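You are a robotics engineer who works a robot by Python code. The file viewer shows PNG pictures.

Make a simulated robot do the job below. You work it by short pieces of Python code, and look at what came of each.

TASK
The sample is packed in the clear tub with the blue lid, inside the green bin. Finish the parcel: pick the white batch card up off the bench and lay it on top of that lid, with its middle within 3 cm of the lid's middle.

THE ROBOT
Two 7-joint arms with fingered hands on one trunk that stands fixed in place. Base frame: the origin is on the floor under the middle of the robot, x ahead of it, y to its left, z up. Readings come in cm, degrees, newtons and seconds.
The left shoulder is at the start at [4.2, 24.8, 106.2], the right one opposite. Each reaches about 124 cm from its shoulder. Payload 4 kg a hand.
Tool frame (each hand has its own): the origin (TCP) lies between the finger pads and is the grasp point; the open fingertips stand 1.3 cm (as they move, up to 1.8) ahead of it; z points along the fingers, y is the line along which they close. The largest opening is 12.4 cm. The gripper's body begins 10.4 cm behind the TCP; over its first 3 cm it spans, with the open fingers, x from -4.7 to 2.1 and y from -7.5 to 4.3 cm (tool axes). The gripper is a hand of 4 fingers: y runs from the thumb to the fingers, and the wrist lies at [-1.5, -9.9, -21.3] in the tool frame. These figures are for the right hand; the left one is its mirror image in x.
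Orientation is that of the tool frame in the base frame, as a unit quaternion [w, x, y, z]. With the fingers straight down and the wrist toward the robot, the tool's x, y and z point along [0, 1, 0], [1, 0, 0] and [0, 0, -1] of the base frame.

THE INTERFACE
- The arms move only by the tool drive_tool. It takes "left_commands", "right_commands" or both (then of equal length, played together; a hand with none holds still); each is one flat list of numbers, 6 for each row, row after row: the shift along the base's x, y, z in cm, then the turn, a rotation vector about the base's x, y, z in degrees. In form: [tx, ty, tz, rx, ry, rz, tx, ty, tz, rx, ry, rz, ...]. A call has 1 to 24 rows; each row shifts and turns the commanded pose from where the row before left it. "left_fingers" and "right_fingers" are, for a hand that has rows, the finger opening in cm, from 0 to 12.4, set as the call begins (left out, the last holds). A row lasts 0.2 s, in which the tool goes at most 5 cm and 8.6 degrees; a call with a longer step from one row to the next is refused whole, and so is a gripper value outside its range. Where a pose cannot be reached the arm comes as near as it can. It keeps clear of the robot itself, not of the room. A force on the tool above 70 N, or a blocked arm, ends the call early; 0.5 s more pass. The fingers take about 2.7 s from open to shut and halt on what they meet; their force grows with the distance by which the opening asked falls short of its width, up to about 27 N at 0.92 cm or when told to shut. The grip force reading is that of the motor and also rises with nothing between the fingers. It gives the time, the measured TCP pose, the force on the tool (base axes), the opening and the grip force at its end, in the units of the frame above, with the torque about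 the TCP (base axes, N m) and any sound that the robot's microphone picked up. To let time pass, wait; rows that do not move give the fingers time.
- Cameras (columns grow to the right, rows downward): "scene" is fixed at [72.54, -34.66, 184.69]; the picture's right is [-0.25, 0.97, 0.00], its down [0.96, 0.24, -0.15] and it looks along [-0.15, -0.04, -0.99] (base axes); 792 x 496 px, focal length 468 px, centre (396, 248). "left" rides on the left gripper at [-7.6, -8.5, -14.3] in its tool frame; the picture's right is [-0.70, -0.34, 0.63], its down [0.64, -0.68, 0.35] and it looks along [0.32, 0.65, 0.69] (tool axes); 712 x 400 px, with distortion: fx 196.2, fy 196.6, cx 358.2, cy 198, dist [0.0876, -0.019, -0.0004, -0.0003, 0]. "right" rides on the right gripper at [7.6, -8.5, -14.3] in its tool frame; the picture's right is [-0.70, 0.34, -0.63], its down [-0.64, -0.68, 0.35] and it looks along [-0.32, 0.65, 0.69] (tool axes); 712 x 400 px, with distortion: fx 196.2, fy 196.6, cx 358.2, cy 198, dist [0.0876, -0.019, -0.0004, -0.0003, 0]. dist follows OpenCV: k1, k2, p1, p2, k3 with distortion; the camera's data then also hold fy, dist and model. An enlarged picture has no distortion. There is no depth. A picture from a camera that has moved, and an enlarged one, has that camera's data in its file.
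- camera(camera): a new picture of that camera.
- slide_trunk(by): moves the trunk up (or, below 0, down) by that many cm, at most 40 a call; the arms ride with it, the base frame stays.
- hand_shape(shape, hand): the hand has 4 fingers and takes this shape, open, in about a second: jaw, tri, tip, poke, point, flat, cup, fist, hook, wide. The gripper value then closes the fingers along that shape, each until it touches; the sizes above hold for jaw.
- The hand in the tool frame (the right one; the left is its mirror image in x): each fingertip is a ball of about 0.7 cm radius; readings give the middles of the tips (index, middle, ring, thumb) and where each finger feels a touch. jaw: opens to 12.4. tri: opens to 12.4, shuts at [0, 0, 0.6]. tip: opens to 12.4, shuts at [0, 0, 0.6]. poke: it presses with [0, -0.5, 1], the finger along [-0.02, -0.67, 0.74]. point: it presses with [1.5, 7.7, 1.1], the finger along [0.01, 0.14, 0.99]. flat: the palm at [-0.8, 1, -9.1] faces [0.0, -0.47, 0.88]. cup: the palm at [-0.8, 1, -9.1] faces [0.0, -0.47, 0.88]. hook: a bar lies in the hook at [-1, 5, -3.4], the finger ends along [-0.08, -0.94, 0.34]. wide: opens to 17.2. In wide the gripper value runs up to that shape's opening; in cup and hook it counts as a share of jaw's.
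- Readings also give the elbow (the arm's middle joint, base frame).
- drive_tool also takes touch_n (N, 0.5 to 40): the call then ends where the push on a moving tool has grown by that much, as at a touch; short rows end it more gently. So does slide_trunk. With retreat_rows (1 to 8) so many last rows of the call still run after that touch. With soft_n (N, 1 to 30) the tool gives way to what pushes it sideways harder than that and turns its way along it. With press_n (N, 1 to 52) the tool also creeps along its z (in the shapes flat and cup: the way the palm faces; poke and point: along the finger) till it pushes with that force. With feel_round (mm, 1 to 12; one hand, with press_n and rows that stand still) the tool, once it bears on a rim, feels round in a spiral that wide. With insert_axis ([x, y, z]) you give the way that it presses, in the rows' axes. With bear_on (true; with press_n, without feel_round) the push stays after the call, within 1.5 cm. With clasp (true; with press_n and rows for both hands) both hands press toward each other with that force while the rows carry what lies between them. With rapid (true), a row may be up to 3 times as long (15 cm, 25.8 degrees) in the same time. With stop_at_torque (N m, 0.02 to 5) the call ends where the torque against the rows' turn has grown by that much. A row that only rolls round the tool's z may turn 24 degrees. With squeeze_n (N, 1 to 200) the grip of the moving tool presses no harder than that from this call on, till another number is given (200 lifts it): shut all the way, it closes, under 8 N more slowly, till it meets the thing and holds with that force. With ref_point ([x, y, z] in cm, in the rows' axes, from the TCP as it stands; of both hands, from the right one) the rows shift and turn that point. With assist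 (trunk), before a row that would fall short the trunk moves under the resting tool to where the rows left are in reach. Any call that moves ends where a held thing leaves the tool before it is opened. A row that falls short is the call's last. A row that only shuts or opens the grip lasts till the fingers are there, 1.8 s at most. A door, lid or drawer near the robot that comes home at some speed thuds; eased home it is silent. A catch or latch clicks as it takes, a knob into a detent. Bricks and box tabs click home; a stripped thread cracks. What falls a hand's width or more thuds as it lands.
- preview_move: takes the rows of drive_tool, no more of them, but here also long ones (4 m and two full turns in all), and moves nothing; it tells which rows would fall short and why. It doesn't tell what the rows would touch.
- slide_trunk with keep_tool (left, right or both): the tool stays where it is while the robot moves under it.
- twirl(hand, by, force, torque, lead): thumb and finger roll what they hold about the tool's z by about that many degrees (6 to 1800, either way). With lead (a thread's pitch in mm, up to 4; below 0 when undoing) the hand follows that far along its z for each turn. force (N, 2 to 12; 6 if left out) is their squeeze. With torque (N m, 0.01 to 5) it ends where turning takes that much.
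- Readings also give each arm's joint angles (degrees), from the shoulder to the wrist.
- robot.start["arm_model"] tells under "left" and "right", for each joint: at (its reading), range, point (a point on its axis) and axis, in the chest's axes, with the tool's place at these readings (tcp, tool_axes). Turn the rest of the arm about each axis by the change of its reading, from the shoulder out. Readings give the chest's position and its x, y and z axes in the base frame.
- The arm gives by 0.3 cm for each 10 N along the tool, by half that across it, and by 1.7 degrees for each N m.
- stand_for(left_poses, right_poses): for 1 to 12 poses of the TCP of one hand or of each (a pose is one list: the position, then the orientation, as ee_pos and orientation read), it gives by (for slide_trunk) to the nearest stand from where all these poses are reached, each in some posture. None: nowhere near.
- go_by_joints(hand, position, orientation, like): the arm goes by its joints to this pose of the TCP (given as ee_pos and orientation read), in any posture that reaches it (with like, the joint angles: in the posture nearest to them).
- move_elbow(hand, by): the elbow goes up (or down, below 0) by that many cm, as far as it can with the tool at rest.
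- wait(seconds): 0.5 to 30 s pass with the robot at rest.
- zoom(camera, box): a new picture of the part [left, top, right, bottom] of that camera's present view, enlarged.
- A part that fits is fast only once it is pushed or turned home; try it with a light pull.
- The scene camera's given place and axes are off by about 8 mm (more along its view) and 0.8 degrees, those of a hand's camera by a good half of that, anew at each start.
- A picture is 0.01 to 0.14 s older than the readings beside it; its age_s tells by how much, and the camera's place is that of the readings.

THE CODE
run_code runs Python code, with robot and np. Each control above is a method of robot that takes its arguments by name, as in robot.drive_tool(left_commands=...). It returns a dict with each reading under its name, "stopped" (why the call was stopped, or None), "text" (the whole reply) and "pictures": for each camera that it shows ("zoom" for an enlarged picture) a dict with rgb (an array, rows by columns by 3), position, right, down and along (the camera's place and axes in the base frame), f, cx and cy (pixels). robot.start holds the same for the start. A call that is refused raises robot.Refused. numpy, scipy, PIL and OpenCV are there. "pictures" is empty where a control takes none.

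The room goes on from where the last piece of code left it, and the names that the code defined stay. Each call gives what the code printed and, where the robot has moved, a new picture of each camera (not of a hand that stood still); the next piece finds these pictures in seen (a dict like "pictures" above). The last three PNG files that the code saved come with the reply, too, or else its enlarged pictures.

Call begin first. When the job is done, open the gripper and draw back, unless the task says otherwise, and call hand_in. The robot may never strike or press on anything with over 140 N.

Request:
begin()

```text
The code runs in /workdir/runs/start0.
time_s: 0.0
left_ee_pos: [84.53, -14.21, 117.23]
left_orientation: [-0.001, 0.708, 0.706, 0.001]
left_force: [0.1, -0.2, -0.3]
left_torque: [0.01, 0.02, 0.0]
left_grip_width: 12.37
left_finger_force: 0.0
left_shape: jaw
left_fingertips: [[-0.79, 6.85, 0.59], [0.9, 6.89, 0.46], [2.6, 6.99, 0.03], [0.01, -6.79, 0.06]]
left_joint angles: [101.6, 0.7, -51.8, 71.2, 43.2, -107.1, 51.0]
left_elbow: [56.03, 22.47, 111.16]
right_ee_pos: [51.02, -71.27, 116.29]
right_orientation: [-0.001, 0.707, 0.707, 0.0]
right_force: [0.5, 0.3, -0.6]
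right_torque: [-0.03, -0.01, 0.03]
right_grip_width: 12.39
right_finger_force: 0.0
right_shape: jaw
right_fingertips: [[0.83, 6.89, 0.5], [-0.91, 6.84, 0.44], [-2.63, 6.99, 0.04], [0.01, -6.92, 0.12]]
right_joint angles: [24.0, 83.1, 32.1, 103.5, 85.8, -101.1, 9.8]
right_elbow: [8.2, -76.78, 102.72]
trunk travel left (down, up): [-22.5, 25.3]
chest position: [0.64, -0.56, 106.57]
chest axes: [[0.9875, 0.0006, -0.1578], [0.0002, 1.0, 0.0051], [0.1578, -0.0051, 0.9875]]
at 0 s; pictures: scene, right, left
```

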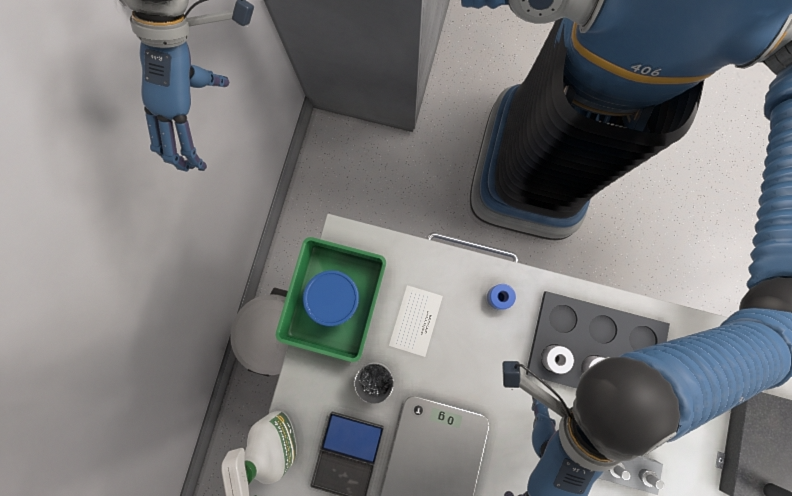

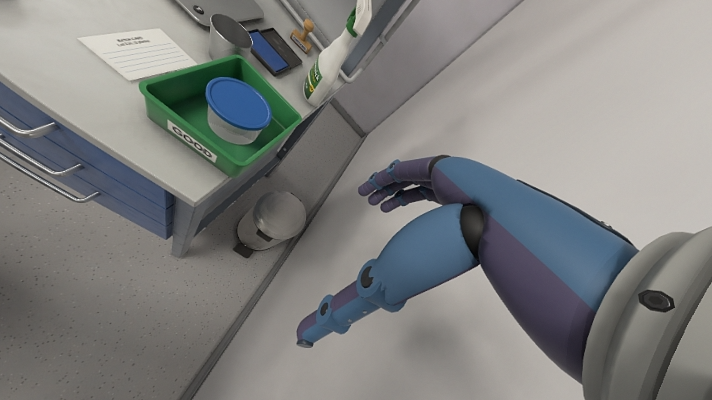

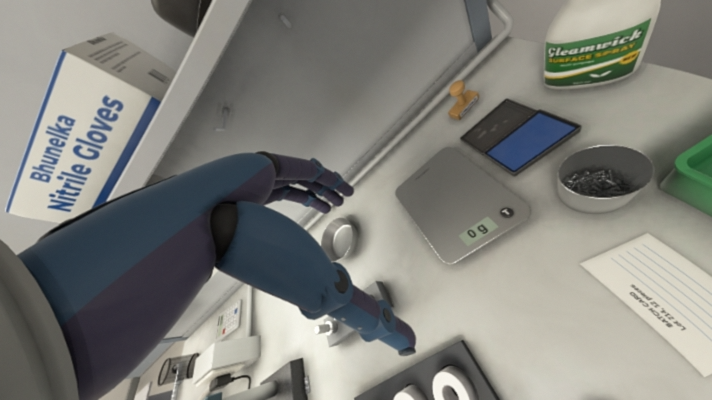

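```python
print(robot.start.keys())
for k,p in robot.start['pictures'].items():
    print(k,{a:(b if a!='rgb' else b.shape) for a,b in p.items()})
print(robot.start['arm_model'])
z1=robot.zoom(camera='scene',box=[260,200,500,380])
print({a:(b if a!='rgb' else b.shape) for a,b in z1['pictures']['zoom'].items()})
z2=robot.zoom(camera='right',box=[60,0,320,190])
z3=robot.zoom(camera='left',box=[532,200,712,400])
```

```text
dict_keys(['stopped', 'text', 'time_s', 'left_ee_pos', 'left_orientation', 'left_force', 'left_torque', 'left_grip_width', 'left_finger_force', 'left_shape', 'left_fingertips', 'left_joint angles', 'left_elbow', 'right_ee_pos', 'right_orientation', 'right_force', 'right_torque', 'right_grip_width', 'right_finger_force', 'right_shape', 'right_fingertips', 'right_joint angles', 'right_elbow', 'trunk travel left (down, up)', 'chest position', 'chest axes', 'pictures', 'arm_model'])
scene {'position': array([ 72.54, -34.66, 184.69]), 'right': array([-0.2477,  0.9688,  0.    ]), 'down': array([ 0.9572,  0.2448, -0.1542]), 'along': array([-0.1494, -0.0382, -0.988 ]), 'f': 468.1, 'cx': 396.0, 'cy': 248.0, 'age_s': 0.109, 'rgb': (496, 792, 3)}
right {'position': array([ 42.49, -63.65, 130.47]), 'right': array([ 0.3383, -0.6974,  0.6318]), 'down': array([-0.6827, -0.6439, -0.3453]), 'along': array([ 0.6477, -0.3145, -0.6939]), 'f': 196.2, 'cx': 358.2, 'cy': 198.0, 'fy': 196.6, 'dist': array([ 0.0876, -0.019 , -0.0004, -0.0003,  0.    ]), 'model': 'radial', 'age_s': 0.039, 'rgb': (400, 712, 3)}
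left {'position': array([ 76.16, -21.88, 131.67]), 'right': array([-0.3369, -0.6955, -0.6345]), 'down': array([-0.6824,  0.6448, -0.3444]), 'along': array([ 0.6487,  0.3169, -0.6918]), 'f': 196.2, 'cx': 358.2, 'cy': 198.0, 'fy': 196.6, 'dist': array([ 0.0876, -0.019 , -0.0004, -0.0003,  0.    ]), 'model': 'radial', 'age_s': 0.048, 'rgb': (400, 712, 3)}
{'left': {'at': [101.63, 0.66, -51.8, 71.15, 43.2, -107.08, 50.98], 'range': [[-66.0, 170.0], [-23.0, 147.0], [-147.0, 147.0], [2.0, 144.0], [-164.0, 164.0], [-115.0, 115.0], [-172.0, 172.0]], 'point': [[3.47, 16.82, 0.06], [3.48, 25.35, 0.01], [18.74, 25.54, 3.23], [53.92, 23.11, 12.97], [60.57, 12.76, 22.87], [67.2, -11.29, 43.92], [71.17, -11.33, 40.12]], 'axis': [[-0.0008, -1.0, 0.0051], [-0.2063, 0.0051, 0.9785], [-0.9784, -0.0119, -0.2062], [0.1686, -0.6225, -0.7643], [-0.2031, 0.7368, -0.6449], [-0.5373, -0.6345, -0.5557], [-0.7228, 0.007, 0.691]], 'slides': [False, False, False, False, False, False, False], 'tcp': [80.41, -12.98, 24.49], 'tool_axes': [[0.0007, 1.0, -0.0093], [0.9869, 0.0008, 0.1614], [0.1614, -0.0093, -0.9868]]}, 'right': {'at': [23.95, 83.08, 32.06, 103.48, 85.76, -101.11, 9.75], 'range': [[-66.0, 170.0], [-23.0, 147.0], [-147.0, 147.0], [2.0, 144.0], [-164.0, 164.0], [-115.0, 115.0], [-172.0, 172.0]], 'point': [[3.44, -15.73, 0.22], [3.44, -24.26, 0.26], [4.2, -39.75, -1.37], [8.0, -76.13, -2.15], [16.78, -77.06, 10.93], [34.08, -71.41, 38.03], [38.05, -71.45, 34.23]], 'axis': [[-0.0008, -1.0, 0.0051], [-0.9119, -0.0013, -0.4104], [0.0486, -0.9933, -0.1048], [-0.8294, -0.0986, 0.5498], [0.5298, 0.173, 0.8303], [0.1152, -0.9846, 0.1317], [0.7224, -0.0079, -0.6914]], 'slides': [False, False, False, False, False, False, False], 'tcp': [47.29, -70.12, 18.57], 'tool_axes': [[0.002, 1.0, -0.0094], [0.987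, -0.0005, 0.1608], [0.1608, -0.0096, -0.9869]]}}
{'position': array([ 72.54, -34.66, 184.69]), 'right': array([-0.2477,  0.9688,  0.    ]), 'down': array([ 0.9572,  0.2448, -0.1542]), 'along': array([-0.1494, -0.0382, -0.988 ]), 'f': 1289.8, 'cx': 440.1, 'cy': 132.3, 'age_s': 0.109, 'rgb': (496, 792, 3)}
at 0 s; pictures: 002_zoom.png, 003_zoom.png, 004_zoom.png
```

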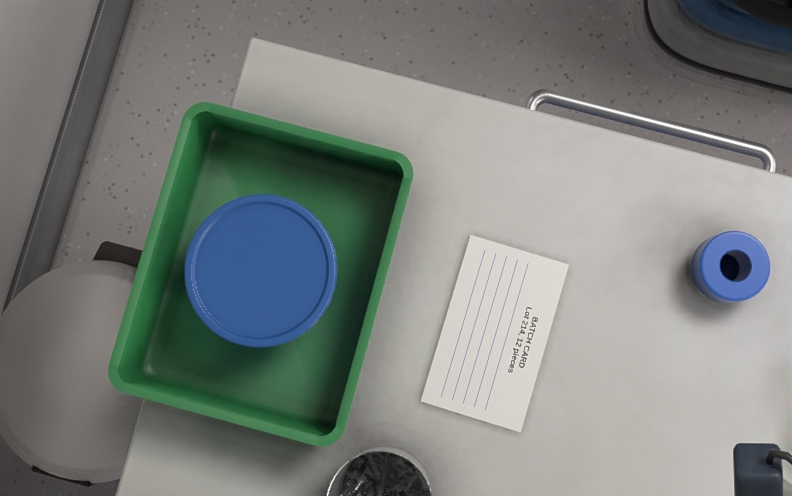

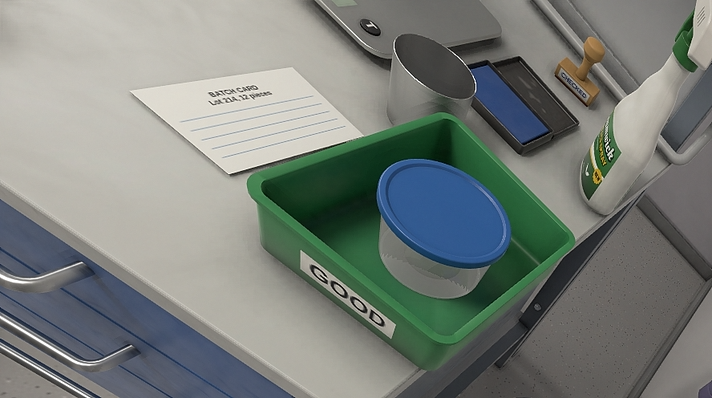

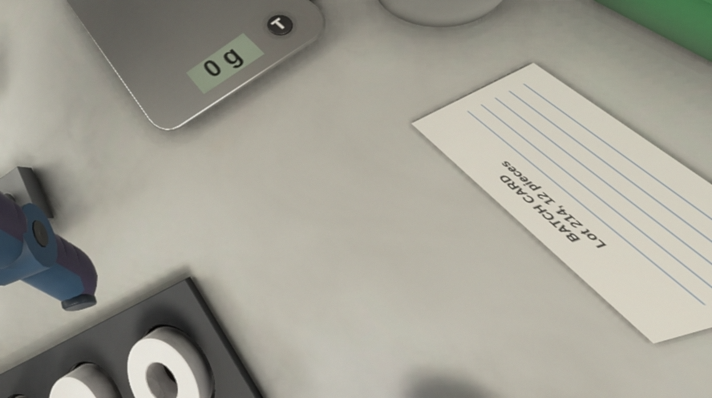

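```python
import cv2
from PIL import Image
from scipy.spatial.transform import Rotation as Rot
def ray(p,u,v):
    if 'dist' in p and p['dist'] is not None:
        K=np.array([[p['f'],0,p['cx']],[0,p.get('fy',p['f']),p['cy']],[0,0,1]])
        x,y=cv2.undistortPoints(np.array([[[u,v]]],float),K,np.array(p['dist']))[0,0]
    else:
        x=(u-p['cx'])/p['f']; y=(v-p['cy'])/p.get('fy',p['f'])
    d=x*np.array(p['right'])+y*np.array(p['down'])+np.array(p['along'])
    return np.array(p['position'],float),d/np.linalg.norm(d)
def tri(rs):
    A=np.zeros((3,3));b=np.zeros(3)
    for o,d in rs:
        M=np.eye(3)-np.outer(d,d);A+=M;b+=M@o
    x=np.linalg.solve(A,b)
    return x,[round(float(np.linalg.norm(np.cross(x-o,d))),2) for o,d in rs]
def onz(p,u,v,z):
    o,d=ray(p,u,v);return o+d*(z-o[2])/d[2]
def proj(p,X):
    q=np.array(X,float)-p['position']
    c=np.array([q@p['right'],q@p['down'],q@p['along']])
    K=np.array([[p['f'],0,p['cx']],[0,p.get('fy',p['f']),p['cy']],[0,0,1]])
    return cv2.projectPoints(c[None],np.zeros(3),np.zeros(3),K,np.array(p.get('dist',np.zeros(5)),float))[0][0,0]
np.set_printoptions(precision=2,suppress=True)
S=z1['pictures']['zoom'];R=z2['pictures']['zoom'];L=z3['pictures']['zoom']
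for p in (R,L): print({a:(b if a!='rgb' else b.shape) for a,b in p.items()})
print('A',tri([ray(S,471,235),ray(R,229,175)]))
print('B',tri([ray(S,569,264),ray(R,130,91),ray(L,655,343)]))
print('C',tri([ray(S,521,432),ray(R,293,67),ray(L,412,124)]))
print('D',tri([ray(S,421,401),ray(L,533,63)]))
print('lid',tri([ray(S,261,270),ray(R,444,210)]))
print('bench corner',tri([ray(S,252,38),ray(R,332,402)]))
```

```text
{'position': array([ 42.49, -63.65, 130.47]), 'right': array([ 0.34, -0.7 ,  0.63]), 'down': array([-0.68, -0.64, -0.35]), 'along': array([ 0.65, -0.31, -0.69]), 'f': 437.9, 'cx': 698.6, 'cy': 413.6, 'age_s': 0.039, 'rgb': (398, 712, 3)}
{'position': array([ 76.16, -21.88, 131.67]), 'right': array([-0.34, -0.7 , -0.63]), 'down': array([-0.68,  0.64, -0.34]), 'along': array([ 0.65,  0.32, -0.69]), 'f': 410.0, 'cx': -18.6, 'cy': -4.2, 'age_s': 0.048, 'rgb': (398, 712, 3)}
A (array([ 65.51, -34.82,  87.93]), [0.86, 0.86])
B (array([ 65.8 , -27.5 ,  88.46]), [1.03, 0.72, 0.35])
C (array([ 78.5 , -27.95,  88.54]), [0.94, 0.78, 0.17])
D (array([ 77.86, -34.8 ,  91.31]), [0.41, 0.41])
lid (array([ 71.73, -48.14,  95.74]), [0.59, 0.59])
bench corner (array([ 54.99, -53.95,  90.23]), [0.27, 0.27])
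at 0 s; pictures: none, as the robot has not moved
```

```python
S0=robot.start['pictures']['scene'];R0=robot.start['pictures']['right'];L0=robot.start['pictures']['left']
for n,(u,v) in dict(cab1=(413,130),cab2=(310,105),wall1=(300,105),wall2=(185,490),base1=(472,215),base2=(570,238)).items():
    print(n,onz(S0,u,v,0))
for n,(u,v) in dict(e1=(252,38),e2=(790,176),e3=(118,494),A=(471,235),B=(569,264),C=(521,432),D=(421,401),spool=(731,266)).items():
    print(n,onz(S,u,v,89))
print('handle',tri([ray(S,540,93),ray(R,82,268)]))
print('bin near-left',tri([ray(S,409,157),ray(R,248,180)]))
print('bin near-right',tri([ray(S,192,104),ray(R,440,345)]))
print('bin far-left',tri([ray(S,335,443),ray(R,447,113)]))
print('bin far-right',tri([ray(S,111,388),ray(R,574,238)]))
a=robot.zoom(camera='right',box=[270,130,490,360])
b=robot.zoom(camera='right',box=[0,60,240,270])
c=robot.zoom(camera='scene',box=[380,270,460,365])
```

```text
cab1 [ -5.24 -47.25   0.  ]
cab2 [ -5.25 -91.78   0.  ]
wall1 [ -4.21 -95.84   0.  ]
wall2 [151.61 -94.91   0.  ]
base1 [ 23.95 -15.41   0.  ]
base2 [23.41 24.74  0.  ]
e1 [ 54.59 -54.    89.  ]
e2 [ 54.8  -12.22  89.  ]
e3 [ 89.32 -54.28  89.  ]
A [ 64.97 -34.23  89.  ]
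B [ 65.26 -26.69  89.  ]
C [ 77.91 -27.23  89.  ]
D [ 77.58 -34.81  89.  ]
spool [ 62.43 -15.06  89.  ]
handle (array([ 53.84, -33.1 ,  82.43]), [2.35, 2.35])
bin near-left (array([ 61.92, -40.42,  95.43]), [0.91, 0.91])
bin near-right (array([ 61.65, -56.18,  94.82]), [0.61, 0.61])
bin far-left (array([ 81.8 , -40.33,  95.09]), [0.7, 0.7])
bin far-right (array([ 81.94, -56.19,  94.92]), [0.69, 0.69])
at 0 s; pictures: 005_zoom.png, 006_zoom.png, 007_zoom.png
```

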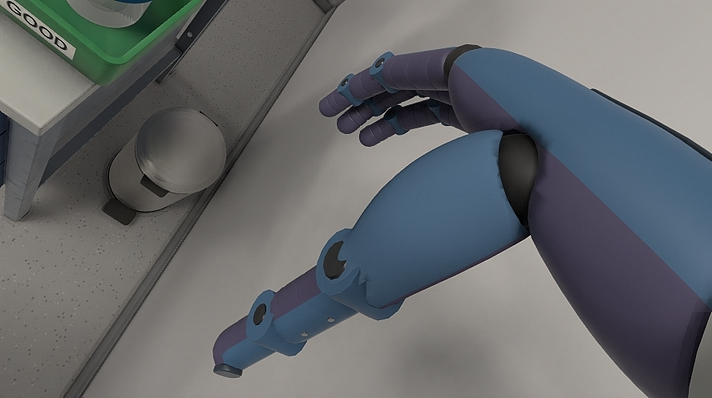

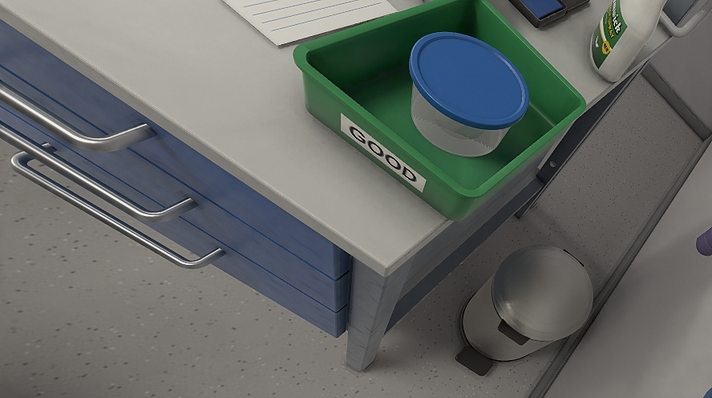

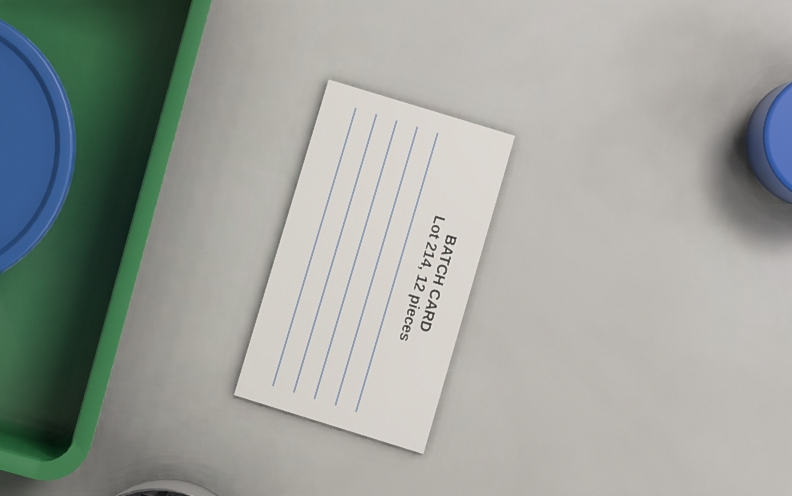

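```python
st=dict(robot.start)
def upd(r):
    global st
    st.update({k:v for k,v in r.items() if k not in('pictures',)})
    return r
def q2R(q): return Rot.from_quat([q[1],q[2],q[3],q[0]])
def R2q(R):
    q=R.as_quat(); return [float(q[3]),float(q[0]),float(q[1]),float(q[2])]
def frame(y,z):
    z=np.array(z,float);z/=np.linalg.norm(z);y=np.array(y,float);y-=z*(y@z);y/=np.linalg.norm(y)
    return Rot.from_matrix(np.c_[np.cross(y,z),y,z])
def pose(h): return np.array(st[h+'_ee_pos'],float),q2R(st[h+'_orientation'])
def rows_to(h,p,R=None,step=3.0,ang=7.0,frm=None):
    p0,R0_=pose(h) if frm is None else frm
    dp=np.array(p,float)-p0
    rv=np.zeros(3) if R is None else (R*R0_.inv()).as_rotvec(degrees=True)
    n=max(1,int(np.ceil(max(np.linalg.norm(dp)/step,np.linalg.norm(rv)/ang))))
    return [list(dp/n)+list(rv/n)]*n
def flat(rows): return [float(x) for r in rows for x in r]
def show(r,h):
    print('stopped',r.get('stopped'),'|',*[f"{k}={r.get(h+'_'+k)}" for k in('ee_pos','orientation','force','grip_width','finger_force','joint angles','elbow')])
def move(h,p,R=None,step=3.0,ang=7.0,fingers=None,**kw):
    rows=rows_to(h,p,R,step,ang)
    for i in range(0,len(rows),24):
        a={h+'_commands':flat(rows[i:i+24])}
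        if fingers is not None: a[h+'_fingers']=fingers
        r=upd(robot.drive_tool(**a,**kw))
        if r['stopped']: break
    show(r,h);return r
def ori(kind,yaw,tilt):
    # kind A: thumb on top ; B: thumb below ; tilt = fingers pointing down by that much
    z=np.array([1.,0,0]); y=np.array([0,0,-1. if kind=='A' else 1.])
    return Rot.from_euler('z',yaw,degrees=True)*Rot.from_euler('y',tilt,degrees=True)*frame(y,z)
for h in('right','left'):
  for kind in 'AB':
    for yaw in ((0,30,60,90) if h=='right' else (0,-30,-60,-90)):
        P=[[51.5,-31,89]+R2q(ori(kind,yaw,0)),[51.5,-31,104]+R2q(ori(kind,yaw,10)),[67,-48,103]+R2q(ori(kind,yaw,30))]
        r=robot.stand_for(**{h+'_poses':P})
        print(h,kind,yaw,r['text'][:200].replace('\n',' '))
```

```text
right A 0 by: None
right A 30 by: None
right A 60 by: 0.0
right A 90 by: 0.0
right B 0 by: 20.0
right B 30 by: 10.0
right B 60 by: 0.0
right B 90 by: 0.0
left A 0 by: None
left A -30 by: 0.0
left A -60 by: 0.0
left A -90 by: 0.0
left B 0 by: 0.0
left B -30 by: 0.0
left B -60 by: 0.0
left B -90 by: 0.0
at 0 s; pictures: scene
```

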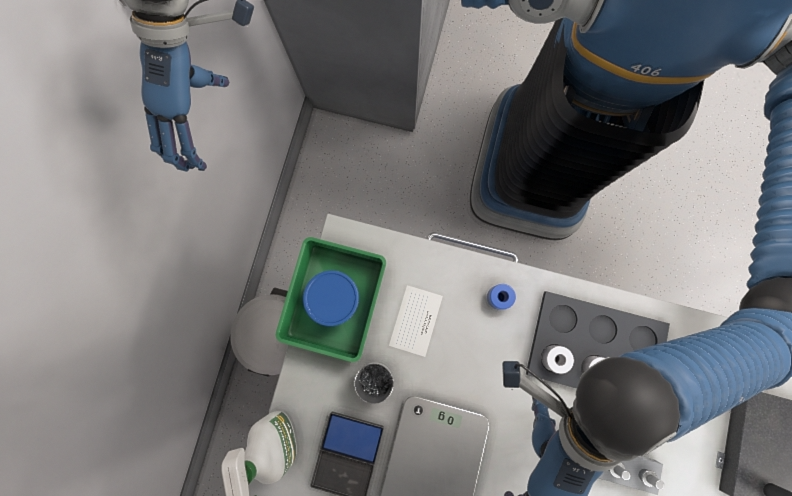

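```python
from scipy.optimize import least_squares
AM=robot.start['arm_model']
def fk(h,q,chest=None):
    m=AM[h];Rr=np.eye(3);t=np.zeros(3);pts=[]
    for i in range(7):
        a=np.array(m['axis'][i]);p=np.array(m['point'][i])
        pts.append(Rr@p+t)
        Ri=Rot.from_rotvec(a/np.linalg.norm(a)*np.radians(q[i]-m['at'][i])).as_matrix()
        t=t+Rr@(p-Ri@p);Rr=Rr@Ri
    C=np.array(st['chest axes']).T;c=np.array(st['chest position'])
    tcp=C@(Rr@np.array(m['tcp'])+t)+c
    Rt=C@Rr@np.array(m['tool_axes']).T
    return tcp,Rot.from_matrix(Rt),[C@p+c for p in pts]
for h in('left','right'):
    p,Rt,pts=fk(h,st[h+'_joint angles']);print(h,p,R2q(Rt),pts[3],pts[5])
rng=np.random.default_rng(0)
def iks(h,p,R,n=25,seed=None):
    lo,hi=np.array(AM[h]['range']).T;out=[]
    for k in range(n):
        q0=rng.uniform(lo+5,hi-5) if seed is None else np.clip(seed,lo+1,hi-1)
        def f(q):
            a,b,_=fk(h,q);return np.r_[a-p,(b*R.inv()).as_rotvec()*30,0.002*(q-(lo+hi)/2)/(hi-lo)*100*(1 if seed is None else 0)]
        s=least_squares(f,q0,bounds=(lo,hi),max_nfev=40)
        if np.linalg.norm(s.fun[:6])<0.3: out.append(s.x)
    return out
import time
for h,kind,yaw in[('left','A',-30),('left','A',-45),('right','A',45),('right','A',60)]:
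    for p,t in(([51.5,-31,89],0),([67,-48,101],25)):
        sol=iks(h,np.array(p),ori(kind,yaw,t),n=8)
        print(h,kind,yaw,p)
        seenq=[]
        for q in sol:
            if any(np.abs(q-s).max()<10 for s in seenq):continue
            seenq.append(q);print('   ',np.round(q),'elbow',fk(h,q)[2][3])
```

```text
left [ 83.91 -13.58 117.97] [0.0026957829579898054, 0.7067410496663484, 0.7074671421806523, -0.0002533880263538554] [ 55.94  22.55 110.96] [ 73.93 -12.   139.25]
right [ 50.23 -70.72 117.18] [0.003094208726526405, 0.7073907048611037, 0.706815932519834, 0.00023256092763063505] [  8.18 -76.68 102.82] [ 40.22 -72.12 138.45]
left A -30 [51.5, -31, 89]
    [ 122.   -8. -113.  122.   41.  -73.  -60.] elbow [ 51.48  13.98 124.99]
    [  80.   -1.  -87.  122. -158.   98.   81.] elbow [53.38 20.66 89.74]
left A -30 [67, -48, 101]
left A -45 [51.5, -31, 89]
    [  67.    4.  -77.  125.   21.  -89. -123.] elbow [49.02 25.02 79.74]
    [  74.    5.  -81.  125. -157.   86.   63.] elbow [51.49 26.04 84.52]
left A -45 [67, -48, 101]
    [ 127.  -15. -105.   78.  -79.   55.   49.] elbow [ 47.91   8.17 128.98]
    [115. -13. -92.  78. -94.  68.  50.] elbow [ 52.02   9.67 119.97]
right A 45 [51.5, -31, 89]
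    [  5. 119. -24. 144. 143.   5. 126.] elbow [  9.19 -70.98 129.82]
    [ -8.  55.  23. 144.  78. -65. 172.] elbow [ -1.07 -68.16  77.65]
    [  42.  101.  -50.  144. -104.   20.    7.] elbow [  1.99 -76.35 113.72]
right A 45 [67, -48, 101]
    [ 112.  -21.   89.  112.   97.  110. -132.] elbow [ 52.6  -9.6 117.6]
    [ 93.  84. -69. 112. -77.  78. -17.] elbow [ 12.59 -76.24 106.62]
    [ 54.  79. -24. 112.  98. -86. 165.] elbow [ 14.67 -75.51 100.24]
    [ 45.  71.  -9. 112.  93. -95. 166.] elbow [ 17.43 -73.69  93.89]
    [ 68.  82. -42. 112. -79.  81. -16.] elbow [ 13.42 -76.05 103.84]
    [  3. 117.   1. 112. 128. -51. 149.] elbow [ 10.22 -71.   129.54]
    [ 46.  73. -12. 112. -86.  92. -15.] elbow [ 16.62 -74.3   95.58]
right A 60 [51.5, -31, 89]
    [ 40. 100. -46. 137. -60.  26. -44.] elbow [  2.87 -76.47 113.12]
    [ 86.  97. -89. 137. 111. -33. 143.] elbow [  1.33 -76.87 106.88]
    [132. -14. 131. 137. -85. -99.   7.] elbow [ 48.25 -14.82 131.96]
    [-10.  63.  23. 137.  96. -61. 153.] elbow [  0.04 -71.87  84.08]
    [  1.  48.  22. 137.  90. -79. 154.] elbow [  2.78 -64.1   71.91]
    [ 40. 100. -47. 137. 120. -26. 137.] elbow [  2.84 -76.48 113.01]
    [ -8.  61.  22. 137. -85.  64. -27.] elbow [  0.26 -71.    82.29]
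right A 60 [67, -48, 101]
    [ 111.  -18.   89.  106.  -87. -115.   35.] elbow [ 53.54 -12.48 117.04]
    [ -7. 108.  16. 106. 126. -64. 135.] elbow [ 12.03 -73.89 121.85]
    [ -7. 108.  17. 106. -54.  65. -44.] elbow [ 12.04 -73.96 121.62]
    [ 123.  -17.  102.  106.   85.  103. -145.] elbow [ 50.86 -13.31 126.06]
    [ 62.  78. -33. 106. -75.  89. -33.] elbow [ 16.07 -75.28 100.98]
at 0 s; pictures: none, as the robot has not moved
```

```python
DOWN=frame([1,0,0],[0,0,-1])
rows=rows_to('left',[74,-31,104],DOWN)
p1=(np.array([74,-31,104.]),DOWN)
rows2=rows_to('left',[74,-31,89],DOWN,frm=p1)+rows_to('left',[58,-31,89],DOWN,frm=(np.array([74,-31,89.]),DOWN))
print(robot.preview_move(left_commands=flat(rows+rows2))['text'])
r=move('left',[74,-31,104],DOWN,step=2.0,fingers=2.5)
print(r['text'])
```

```text
every row is in reach
left fingertips at the last pose, as now bent (base frame): [[64.8, -31.6, 88.8], [64.7, -29.9, 88.8], [64.8, -28.2, 89.3], [51.0, -30.9, 89.2]]
stopped None | ee_pos=[73.91, -30.96, 104.19] orientation=[-0.001, 0.708, 0.706, 0.001] force=[-0.7, 1.0, -0.2] grip_width=2.68 finger_force=0.0 joint angles=[114.8, -3.4, -86.1, 78.0, 68.2, -90.3, 80.7] elbow=[54.07, 18.09, 120.29]
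time_s: 3.6
left_ee_pos: [73.91, -30.96, 104.19]
left_orientation: [-0.001, 0.708, 0.706, 0.001]
left_force: [-0.7, 1.0, -0.2]
left_torque: [0.01, -0.01, 0.04]
left_grip_width: 2.68
left_finger_force: 0.0
left_shape: jaw
left_fingertips: [[-0.84, 2.04, 0.5], [0.9, 2.02, 0.53], [2.48, 2.11, -0.01], [-0.03, -2.09, 0.64]]
left_joint angles: [114.8, -3.4, -86.1, 78.0, 68.2, -90.3, 80.7]
left_elbow: [54.07, 18.09, 120.29]
right_ee_pos: [51.0, -71.27, 116.29]
right_orientation: [-0.002, 0.707, 0.707, 0.0]
right_force: [-0.1, -1.0, 0.4]
right_torque: [-0.02, 0.02, 0.01]
right_grip_width: 12.39
right_finger_force: 0.0
right_shape: jaw
right_fingertips: [[0.83, 6.89, 0.5], [-0.91, 6.84, 0.44], [-2.63, 6.99, 0.04], [0.01, -6.92, 0.12]]
right_joint angles: [24.2, 83.5, 31.9, 103.3, 86.2, -101.0, 9.9]
right_elbow: [8.2, -76.66, 102.91]
left joints allow a turn about the tool's z of: [160.0, -70.0]
trunk travel left (down, up): [-22.5, 25.3]
chest position: [0.78, -0.64, 106.26]
chest axes: [[0.987, 0.0009, -0.1605], [0.0, 1.0, 0.0058], [0.1605, -0.0057, 0.987]]
at 4 s; pictures: scene, left
```

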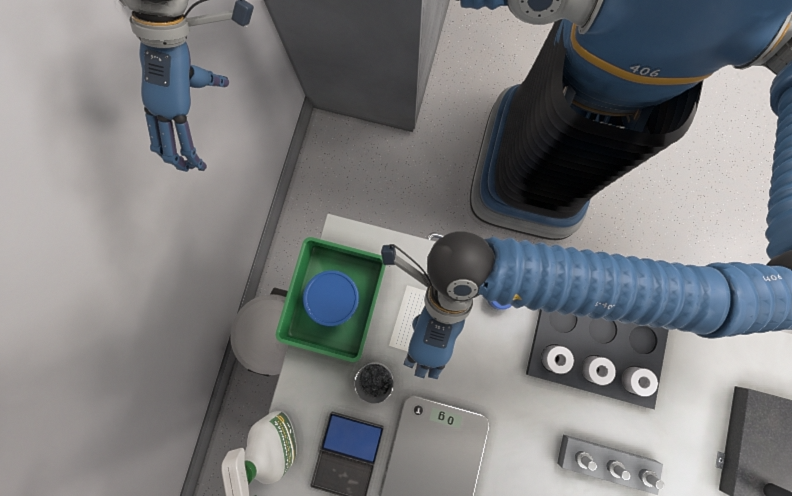

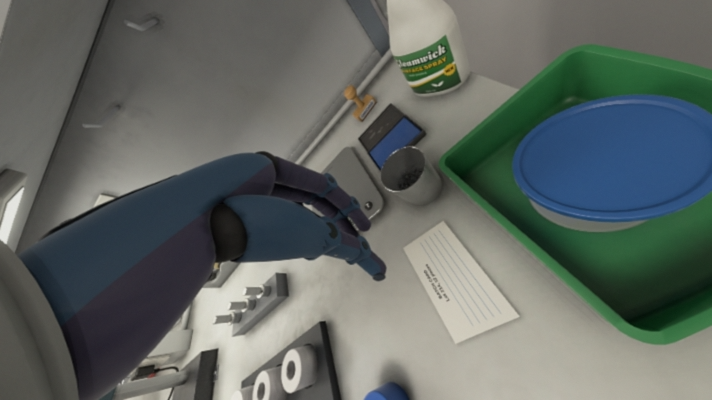

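```python
L1=seen['left']
zl1=robot.zoom(camera='left',box=[380,200,560,360])['pictures']['zoom']
zl2=robot.zoom(camera='left',box=[420,20,712,360])['pictures']['zoom']
Robs=Rot.from_euler('z',60,degrees=True)*DOWN
rows=rows_to('right',[49,-68,108],Robs,step=2)
print(robot.preview_move(right_commands=flat(rows))['text'])
r=move('right',[49,-68,108],Robs,step=2,ang=5,fingers=3)
```

```text
every row is in reach
right fingertips at the last pose, as now bent (base frame): [[51.6, -61.6, 107.7], [53.0, -62.4, 107.7], [54.6, -63.2, 108.2], [45.4, -73.9, 108.1]]
stopped None | ee_pos=[48.73, -68.02, 108.15] orientation=[0.001, 0.26, 0.966, 0.002] force=[0.1, -0.3, -0.2] grip_width=2.86 finger_force=0.0 joint angles=[20.2, 77.8, 30.8, 100.0, 113.8, -107.0, -38.9] elbow=[9.06, -75.62, 97.5]
at 7 s; pictures: scene, right, 028_zoom.png, 029_zoom.png
```

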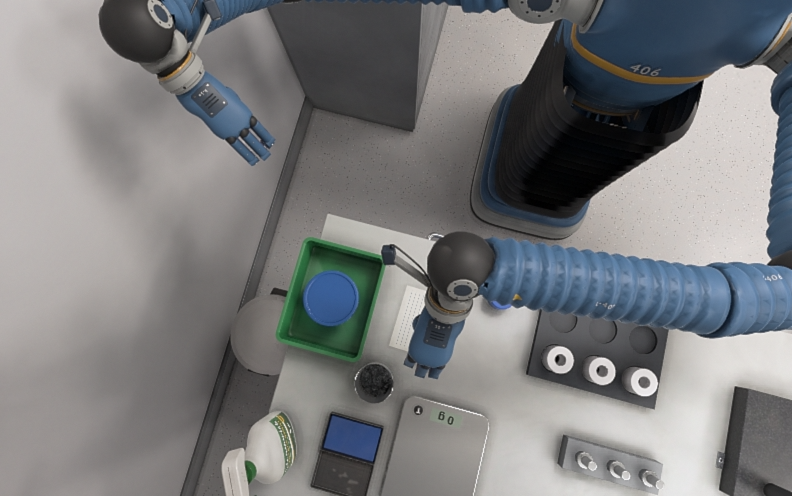

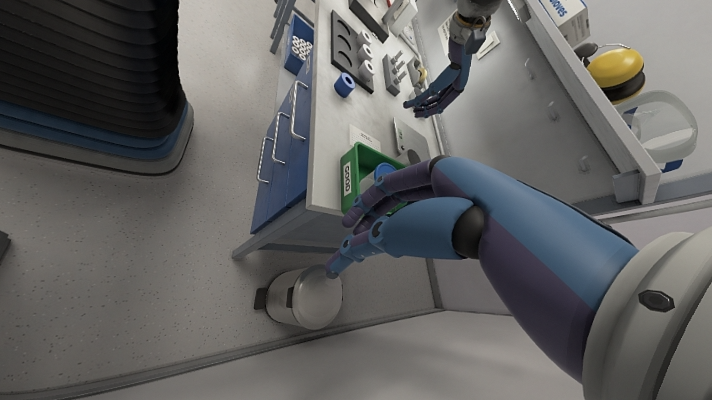

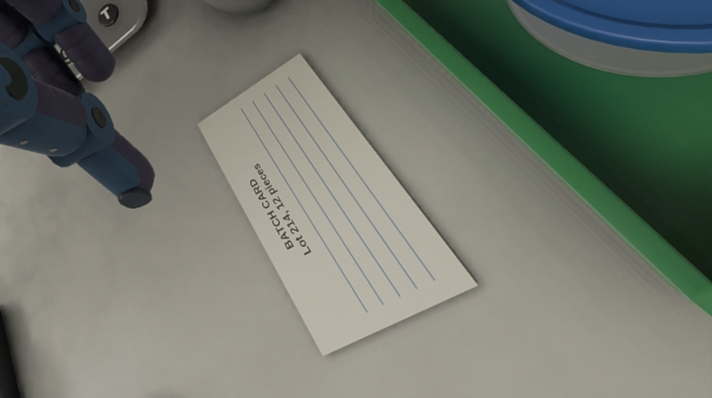

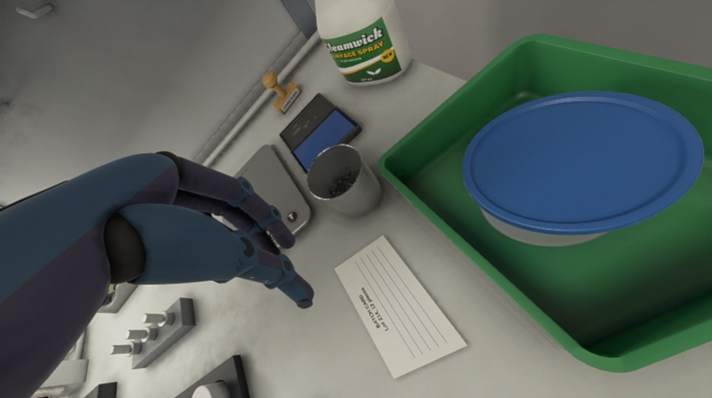

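```python
cn=dict(C=(198,124),D=(301,54),A=(478,286),B=(323,355))
print('B',tri([ray(zl1,*cn['B']),ray(L,655,343)]))
print('C',tri([ray(zl1,*cn['C']),ray(L,412,124)]))
print('D',tri([ray(zl1,*cn['D']),ray(L,533,63)]))
for z in(88,89,90):
    P={k:onz(zl1,*v,z) for k,v in cn.items()}
    print(z,P,[round(np.linalg.norm(P[a]-P[b]),2) for a,b in('AB','BC','CD','DA')])
Robs=Rot.from_euler('z',28,degrees=True)*DOWN
rows=rows_to('right',[50,-68,96],Robs,step=2)
print(robot.preview_move(right_commands=flat(rows))['text'])
r=move('right',[50,-68,96],Robs,step=2,ang=5)
```

```text
B (array([ 65.74, -27.77,  88.54]), [0.16, 0.16])
C (array([ 78.49, -28.07,  88.48]), [0.09, 0.09])
D (array([ 78.35, -35.75,  88.13]), [0.11, 0.11])
88 {'C': array([ 78.63, -27.86,  88.  ]), 'D': array([ 78.32, -35.67,  88.  ]), 'A': array([ 65.34, -35.27,  88.  ]), 'B': array([ 65.6, -27.5,  88. ])} [np.float64(7.78), np.float64(13.03), np.float64(7.82), np.float64(12.99)]
89 {'C': array([ 78.2, -28.2,  89. ]), 'D': array([ 77.9 , -35.77,  89.  ]), 'A': array([ 65.34, -35.38,  89.  ]), 'B': array([ 65.6 , -27.86,  89.  ])} [np.float64(7.52), np.float64(12.6), np.float64(7.57), np.float64(12.56)]
90 {'C': array([ 77.76, -28.55,  90.  ]), 'D': array([ 77.48, -35.86,  90.  ]), 'A': array([ 65.34, -35.48,  90.  ]), 'B': array([ 65.59, -28.22,  90.  ])} [np.float64(7.27), np.float64(12.18), np.float64(7.31), np.float64(12.14)]
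every row is in reach
right fingertips at the last pose, as now bent (base frame): [[51.7, -66.2, 95.5], [52.5, -67.7, 95.5], [53.3, -69.1, 96.0], [48.2, -69.0, 95.3]]
stopped None | ee_pos=[49.94, -67.99, 96.03] orientation=[0.0, 0.514, 0.858, 0.002] force=[-0.6, -0.1, -0.5] grip_width=2.86 finger_force=0.2 joint angles=[5.8, 64.3, 42.7, 111.5, 88.5, -98.5, -17.3] elbow=[5.57, -72.54, 85.62]
at 9 s; pictures: scene, right
```

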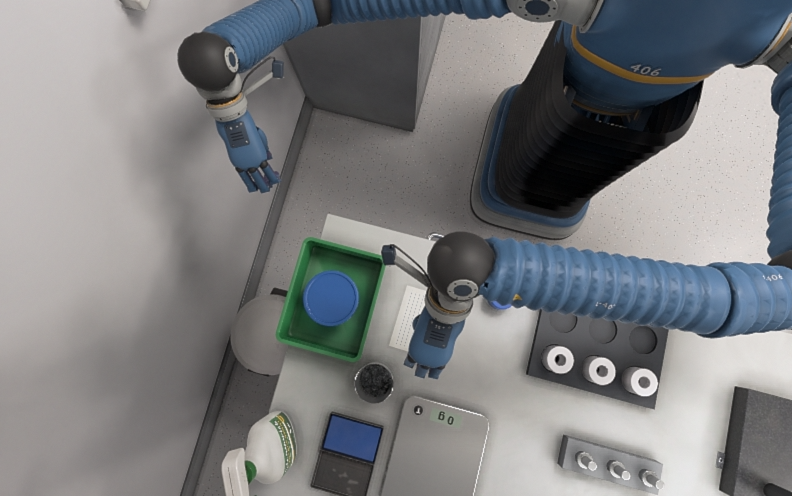

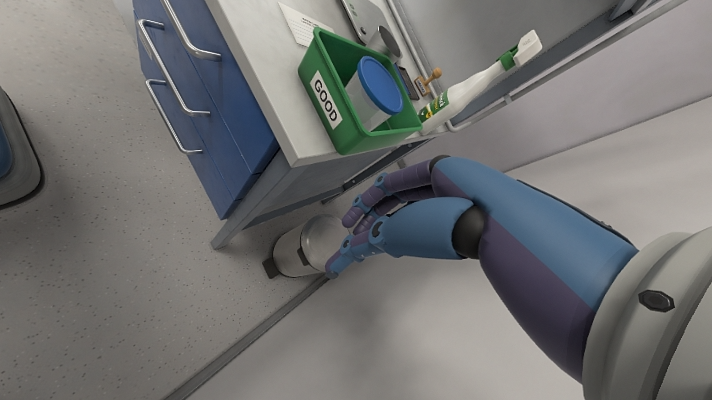

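```python
Rs=Rot.from_euler('y',1.8,degrees=True)*DOWN
r=move('left',[74.2,-31.7,92.5],Rs,step=2)
r=upd(robot.wait(seconds=1));print(r['left_force'])
r=upd(robot.drive_tool(left_commands=flat([[0,0,-0.2,0,0,0]]*20),touch_n=2.0))
print(r['text'])
r=upd(robot.wait(seconds=1));print(r['left_force'],r['left_torque'],r['left_ee_pos'])
```

```text
stopped None | ee_pos=[74.01, -31.37, 92.57] orientation=[-0.01, 0.705, 0.709, -0.012] force=[-0.8, 1.0, -0.9] grip_width=2.68 finger_force=0.1 joint angles=[107.3, -3.4, -91.0, 80.2, 63.4, -86.1, 85.3] elbow=[55.15, 18.34, 113.99]
[0.1, -0.3, 1.2]
time_s: 16.9
left_ee_pos: [74.03, -31.68, 89.41]
left_orientation: [-0.009, 0.705, 0.709, -0.012]
left_force: [-0.7, -0.4, 1.0]
left_torque: [0.01, 0.03, -0.01]
left_grip_width: 2.53
left_finger_force: 0.1
left_shape: jaw
left_fingertips: [[-0.84, 2.04, 0.5], [0.9, 2.02, 0.53], [2.48, 2.11, -0.01], [-0.02, -2.02, 0.7]]
left_touch: [-, -, -, [-0.04, -2.06, 1.4]]
left_joint angles: [105.2, -3.7, -91.9, 80.1, 61.4, -85.2, 86.0]
left_elbow: [55.4, 17.81, 112.1]
right_ee_pos: [50.08, -68.16, 95.85]
right_orientation: [0.0, 0.514, 0.858, -0.001]
right_force: [-0.9, -0.3, 0.4]
right_torque: [-0.03, 0.0, 0.0]
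right_grip_width: 2.86
right_finger_force: 0.1
right_shape: jaw
right_fingertips: [[0.85, 2.21, 0.52], [-0.87, 2.23, 0.48], [-2.55, 2.33, 0.0], [-0.07, -2.31, 0.69]]
right_joint angles: [5.4, 64.2, 42.4, 111.5, 88.2, -98.3, -17.6]
right_elbow: [5.65, -72.59, 86.22]
left joints allow a turn about the tool's z of: [180.0, -80.0]
trunk travel left (down, up): [-22.7, 25.0]
chest position: [0.67, -0.6, 106.75]
chest axes: [[0.988, 0.0009, -0.1547], [0.0, 1.0, 0.0057], [0.1547, -0.0056, 0.9879]]
stopped in row 19 (left hand): the force on the tool changed by as much as was asked; the commanded pose now lies on the row's line, as far along as the tool got
[0.9, -0.4, 0.2] [0.04, 0.03, 0.01] [74.18, -31.64, 89.44]
at 18 s; pictures: scene, left
```

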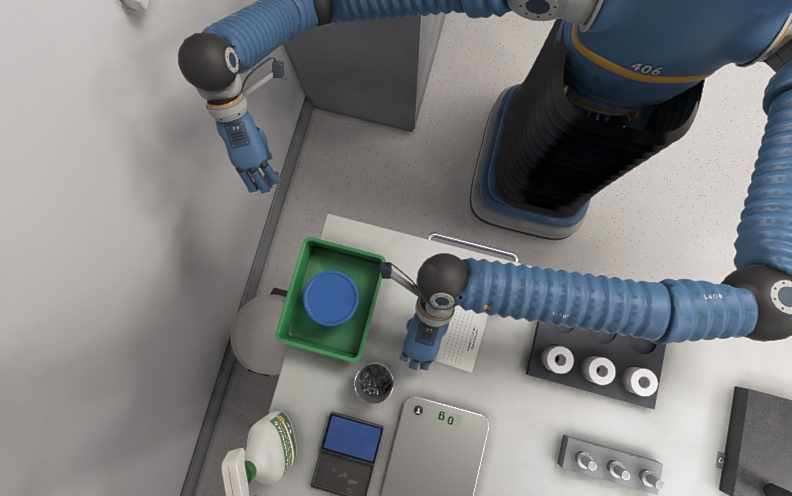

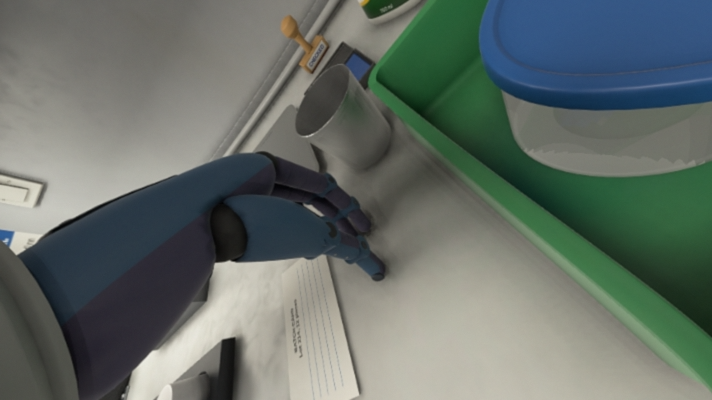

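```python
r=move('left',[74.2,-31.7,104],Rs,step=2)
r=upd(robot.wait(seconds=2));print(r['text'][-300:])
zs=robot.zoom(camera='scene',box=[380,260,560,400])['pictures']['zoom']
```

```text
stopped None | ee_pos=[74.22, -31.45, 104.03] orientation=[-0.011, 0.708, 0.706, -0.011] force=[0.1, -0.2, 0.0] grip_width=2.52 finger_force=0.1 joint angles=[112.8, -4.3, -84.7, 75.9, 67.7, -90.8, 79.2] elbow=[53.96, 17.13, 119.2]
.33, 0.0], [-0.07, -2.31, 0.69]]
right_joint angles: [5.4, 64.3, 42.5, 111.5, 88.2, -98.3, -17.5]
right_elbow: [5.67, -72.66, 85.92]
trunk travel left (down, up): [-22.7, 25.0]
chest position: [0.67, -0.6, 106.74]
chest axes: [[0.9879, 0.0009, -0.1548], [0.0, 1.0, 0.0057], [0.1548, -0.0056, 0.9879]]
at 23 s; pictures: scene, left, 043_zoom.png
```

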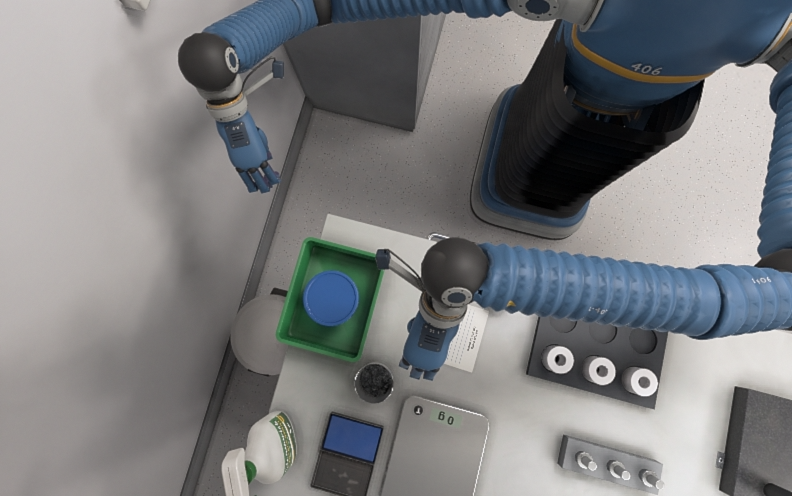

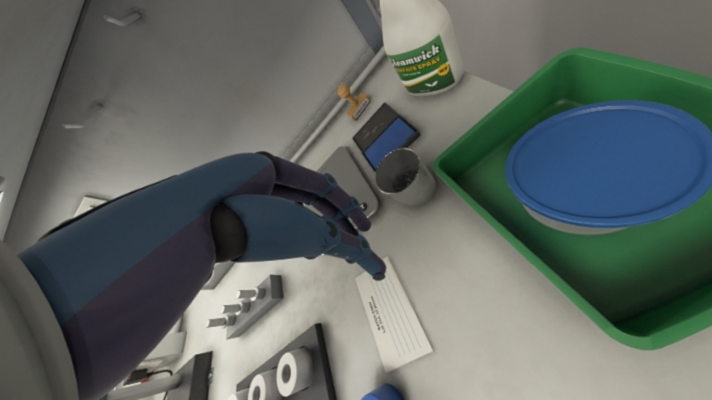

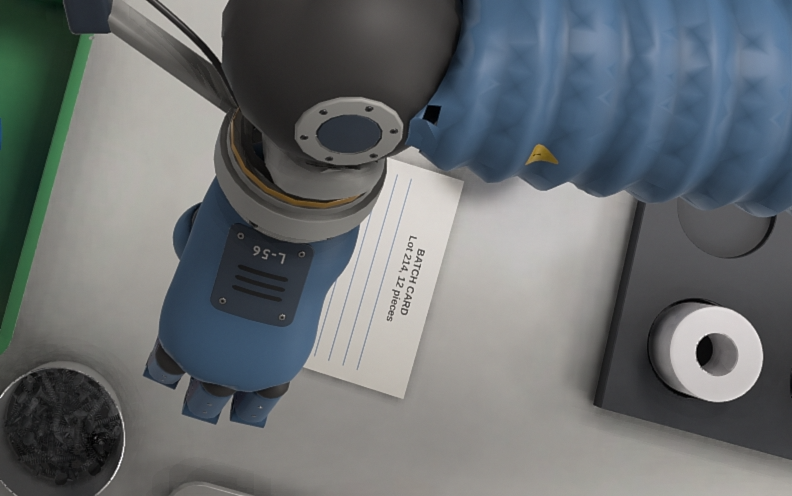

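```python
zl3=robot.zoom(camera='left',box=[320,240,470,400])['pictures']['zoom']
ZB=88.1
print('scene B,C',onz(zs,463,182,89),onz(zs,403,398,89))
L2=seen['left']
for n,(u,v) in dict(C=(356,275),D=(388,258),A=(433,350),B=(386,372)).items(): print(n,onz(L2,u,v,88.5))
```

```text
scene B,C [ 66.  -16.9  89. ] [ 78.55 -17.54  89.  ]
C [ 79.31 -18.58  88.5 ]
D [ 78.25 -25.81  88.5 ]
A [ 65.8  -25.52  88.5 ]
B [ 66.06 -17.76  88.5 ]
at 23 s; pictures: 045_zoom.png
```

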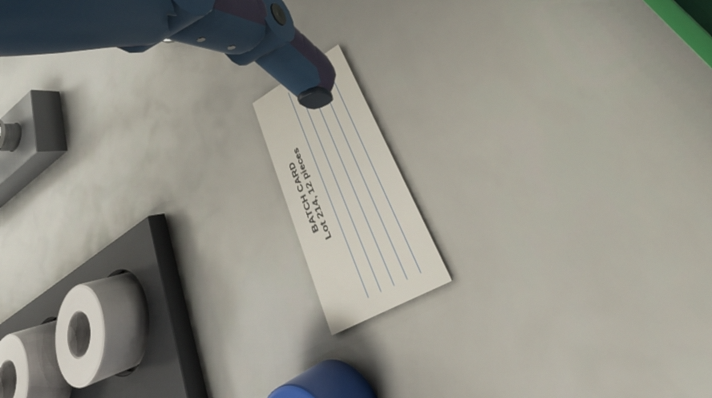

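```python
cn=dict(C=(252,103),D=(340,44),A=(452,280),B=(331,335))
P={k:onz(zl3,*v,88.5) for k,v in cn.items()};print(P,np.mean(list(P.values()),0))
r=move('left',[74.5,-21.9,100],Rs,step=2)
r=move('left',[74.5,-21.9,91.5],Rs,step=1.5)
r=upd(robot.wait(seconds=1));print(r['left_force'])
```

```text
{'C': array([ 78.94, -18.07,  88.5 ]), 'D': array([ 78.55, -25.98,  88.5 ]), 'A': array([ 65.73, -25.47,  88.5 ]), 'B': array([ 66.  , -17.66,  88.5 ])} [ 72.3  -21.79  88.5 ]
stopped None | ee_pos=[74.3, -22.08, 99.62] orientation=[-0.009, 0.705, 0.709, -0.012] force=[0.0, -0.3, 0.3] grip_width=2.52 finger_force=0.1 joint angles=[109.2, 6.3, -86.6, 88.5, 65.6, -89.7, 82.1] elbow=[55.07, 26.89, 117.03]
stopped None | ee_pos=[74.8, -22.04, 91.69] orientation=[-0.012, 0.708, 0.706, -0.011] force=[0.1, 0.8, 0.3] grip_width=2.52 finger_force=0.1 joint angles=[105.3, 6.7, -89.3, 90.0, 61.5, -87.1, 83.8] elbow=[55.61, 27.46, 112.37]
[-0.6, 0.9, -0.1]
at 27 s; pictures: scene, left
```

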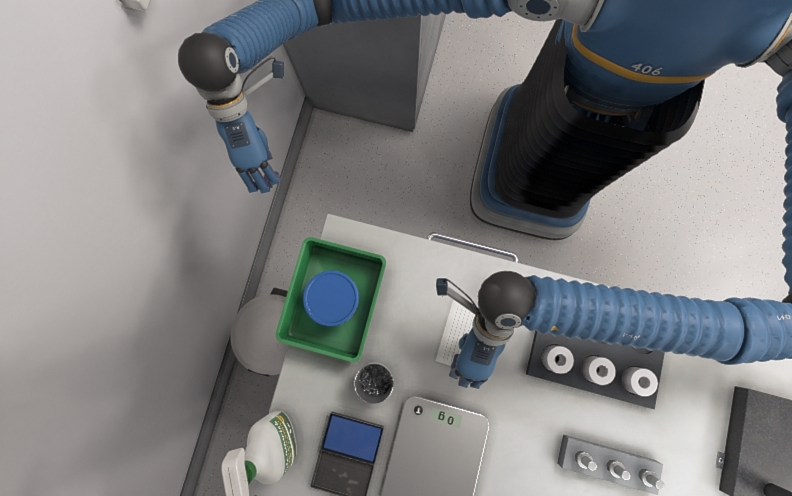

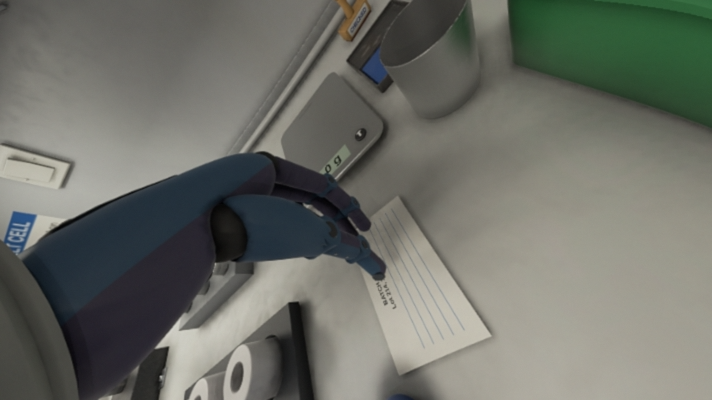

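```python
L3=seen['left']
for n,(u,v) in dict(D=(398,196),A=(492,336),B=(399,375)).items(): print(n,onz(L3,u,v,88.1))
r=upd(robot.drive_tool(left_commands=flat([[-0.02,0,-0.15,0,0,0]]*18),touch_n=2.0))
show(r,'left');print(r.get('left_touch'))
r=upd(robot.drive_tool(left_commands=flat([[0,0,0,0,0,0]]*6),press_n=4))
show(r,'left');print(r.get('left_touch'),r['left_fingertips'])
r=upd(robot.drive_tool(left_commands=flat([[0,-0.4,0,0,0,0]]*10),press_n=4))
show(r,'left');print(r.get('left_touch'),r['left_fingertips'])
```

```text
D [ 78.8  -26.11  88.1 ]
A [ 65.73 -25.71  88.1 ]
B [ 66.02 -17.81  88.1 ]
stopped stopped in row 17 (left hand): the force on the tool changed by as much as was asked; the commanded pose now lies on the row's line, as far along as the tool got | ee_pos=[74.37, -21.99, 89.54] orientation=[-0.011, 0.708, 0.706, -0.012] force=[-0.1, -1.1, 0.8] grip_width=2.52 finger_force=0.0 joint angles=[103.8, 6.8, -90.0, 90.8, 60.1, -86.7, 84.8] elbow=[56.04, 27.1, 111.21]
[None, None, None, [0.08, -1.99, 1.32]]
stopped None | ee_pos=[74.27, -22.06, 89.55] orientation=[-0.011, 0.707, 0.707, -0.011] force=[-0.4, 0.4, 5.2] grip_width=2.48 finger_force=0.1 joint angles=[103.8, 6.9, -90.0, 90.9, 59.9, -86.7, 84.9] elbow=[56.04, 27.1, 111.21]
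[[-0.83, 1.91, 1.31], None, None, [-0.01, -1.97, 1.39]] [[-0.75, 1.94, 0.5], [0.9, 2.02, 0.53], [2.48, 2.11, -0.01], [0.09, -2.11, 0.66]]
stopped None | ee_pos=[74.33, -25.91, 89.47] orientation=[-0.01, 0.707, 0.707, -0.01] force=[0.2, 1.2, 3.9] grip_width=2.5 finger_force=0.1 joint angles=[103.4, 2.6, -89.5, 86.6, 59.4, -87.1, 84.6] elbow=[56.37, 23.58, 110.66]
[[-0.78, 1.9, 1.28], None, None, [-0.03, -2.01, 1.41]] [[-0.75, 1.94, 0.5], [0.9, 2.02, 0.53], [2.48, 2.11, -0.01], [0.09, -2.11, 0.66]]
at 35 s; pictures: scene, left
```

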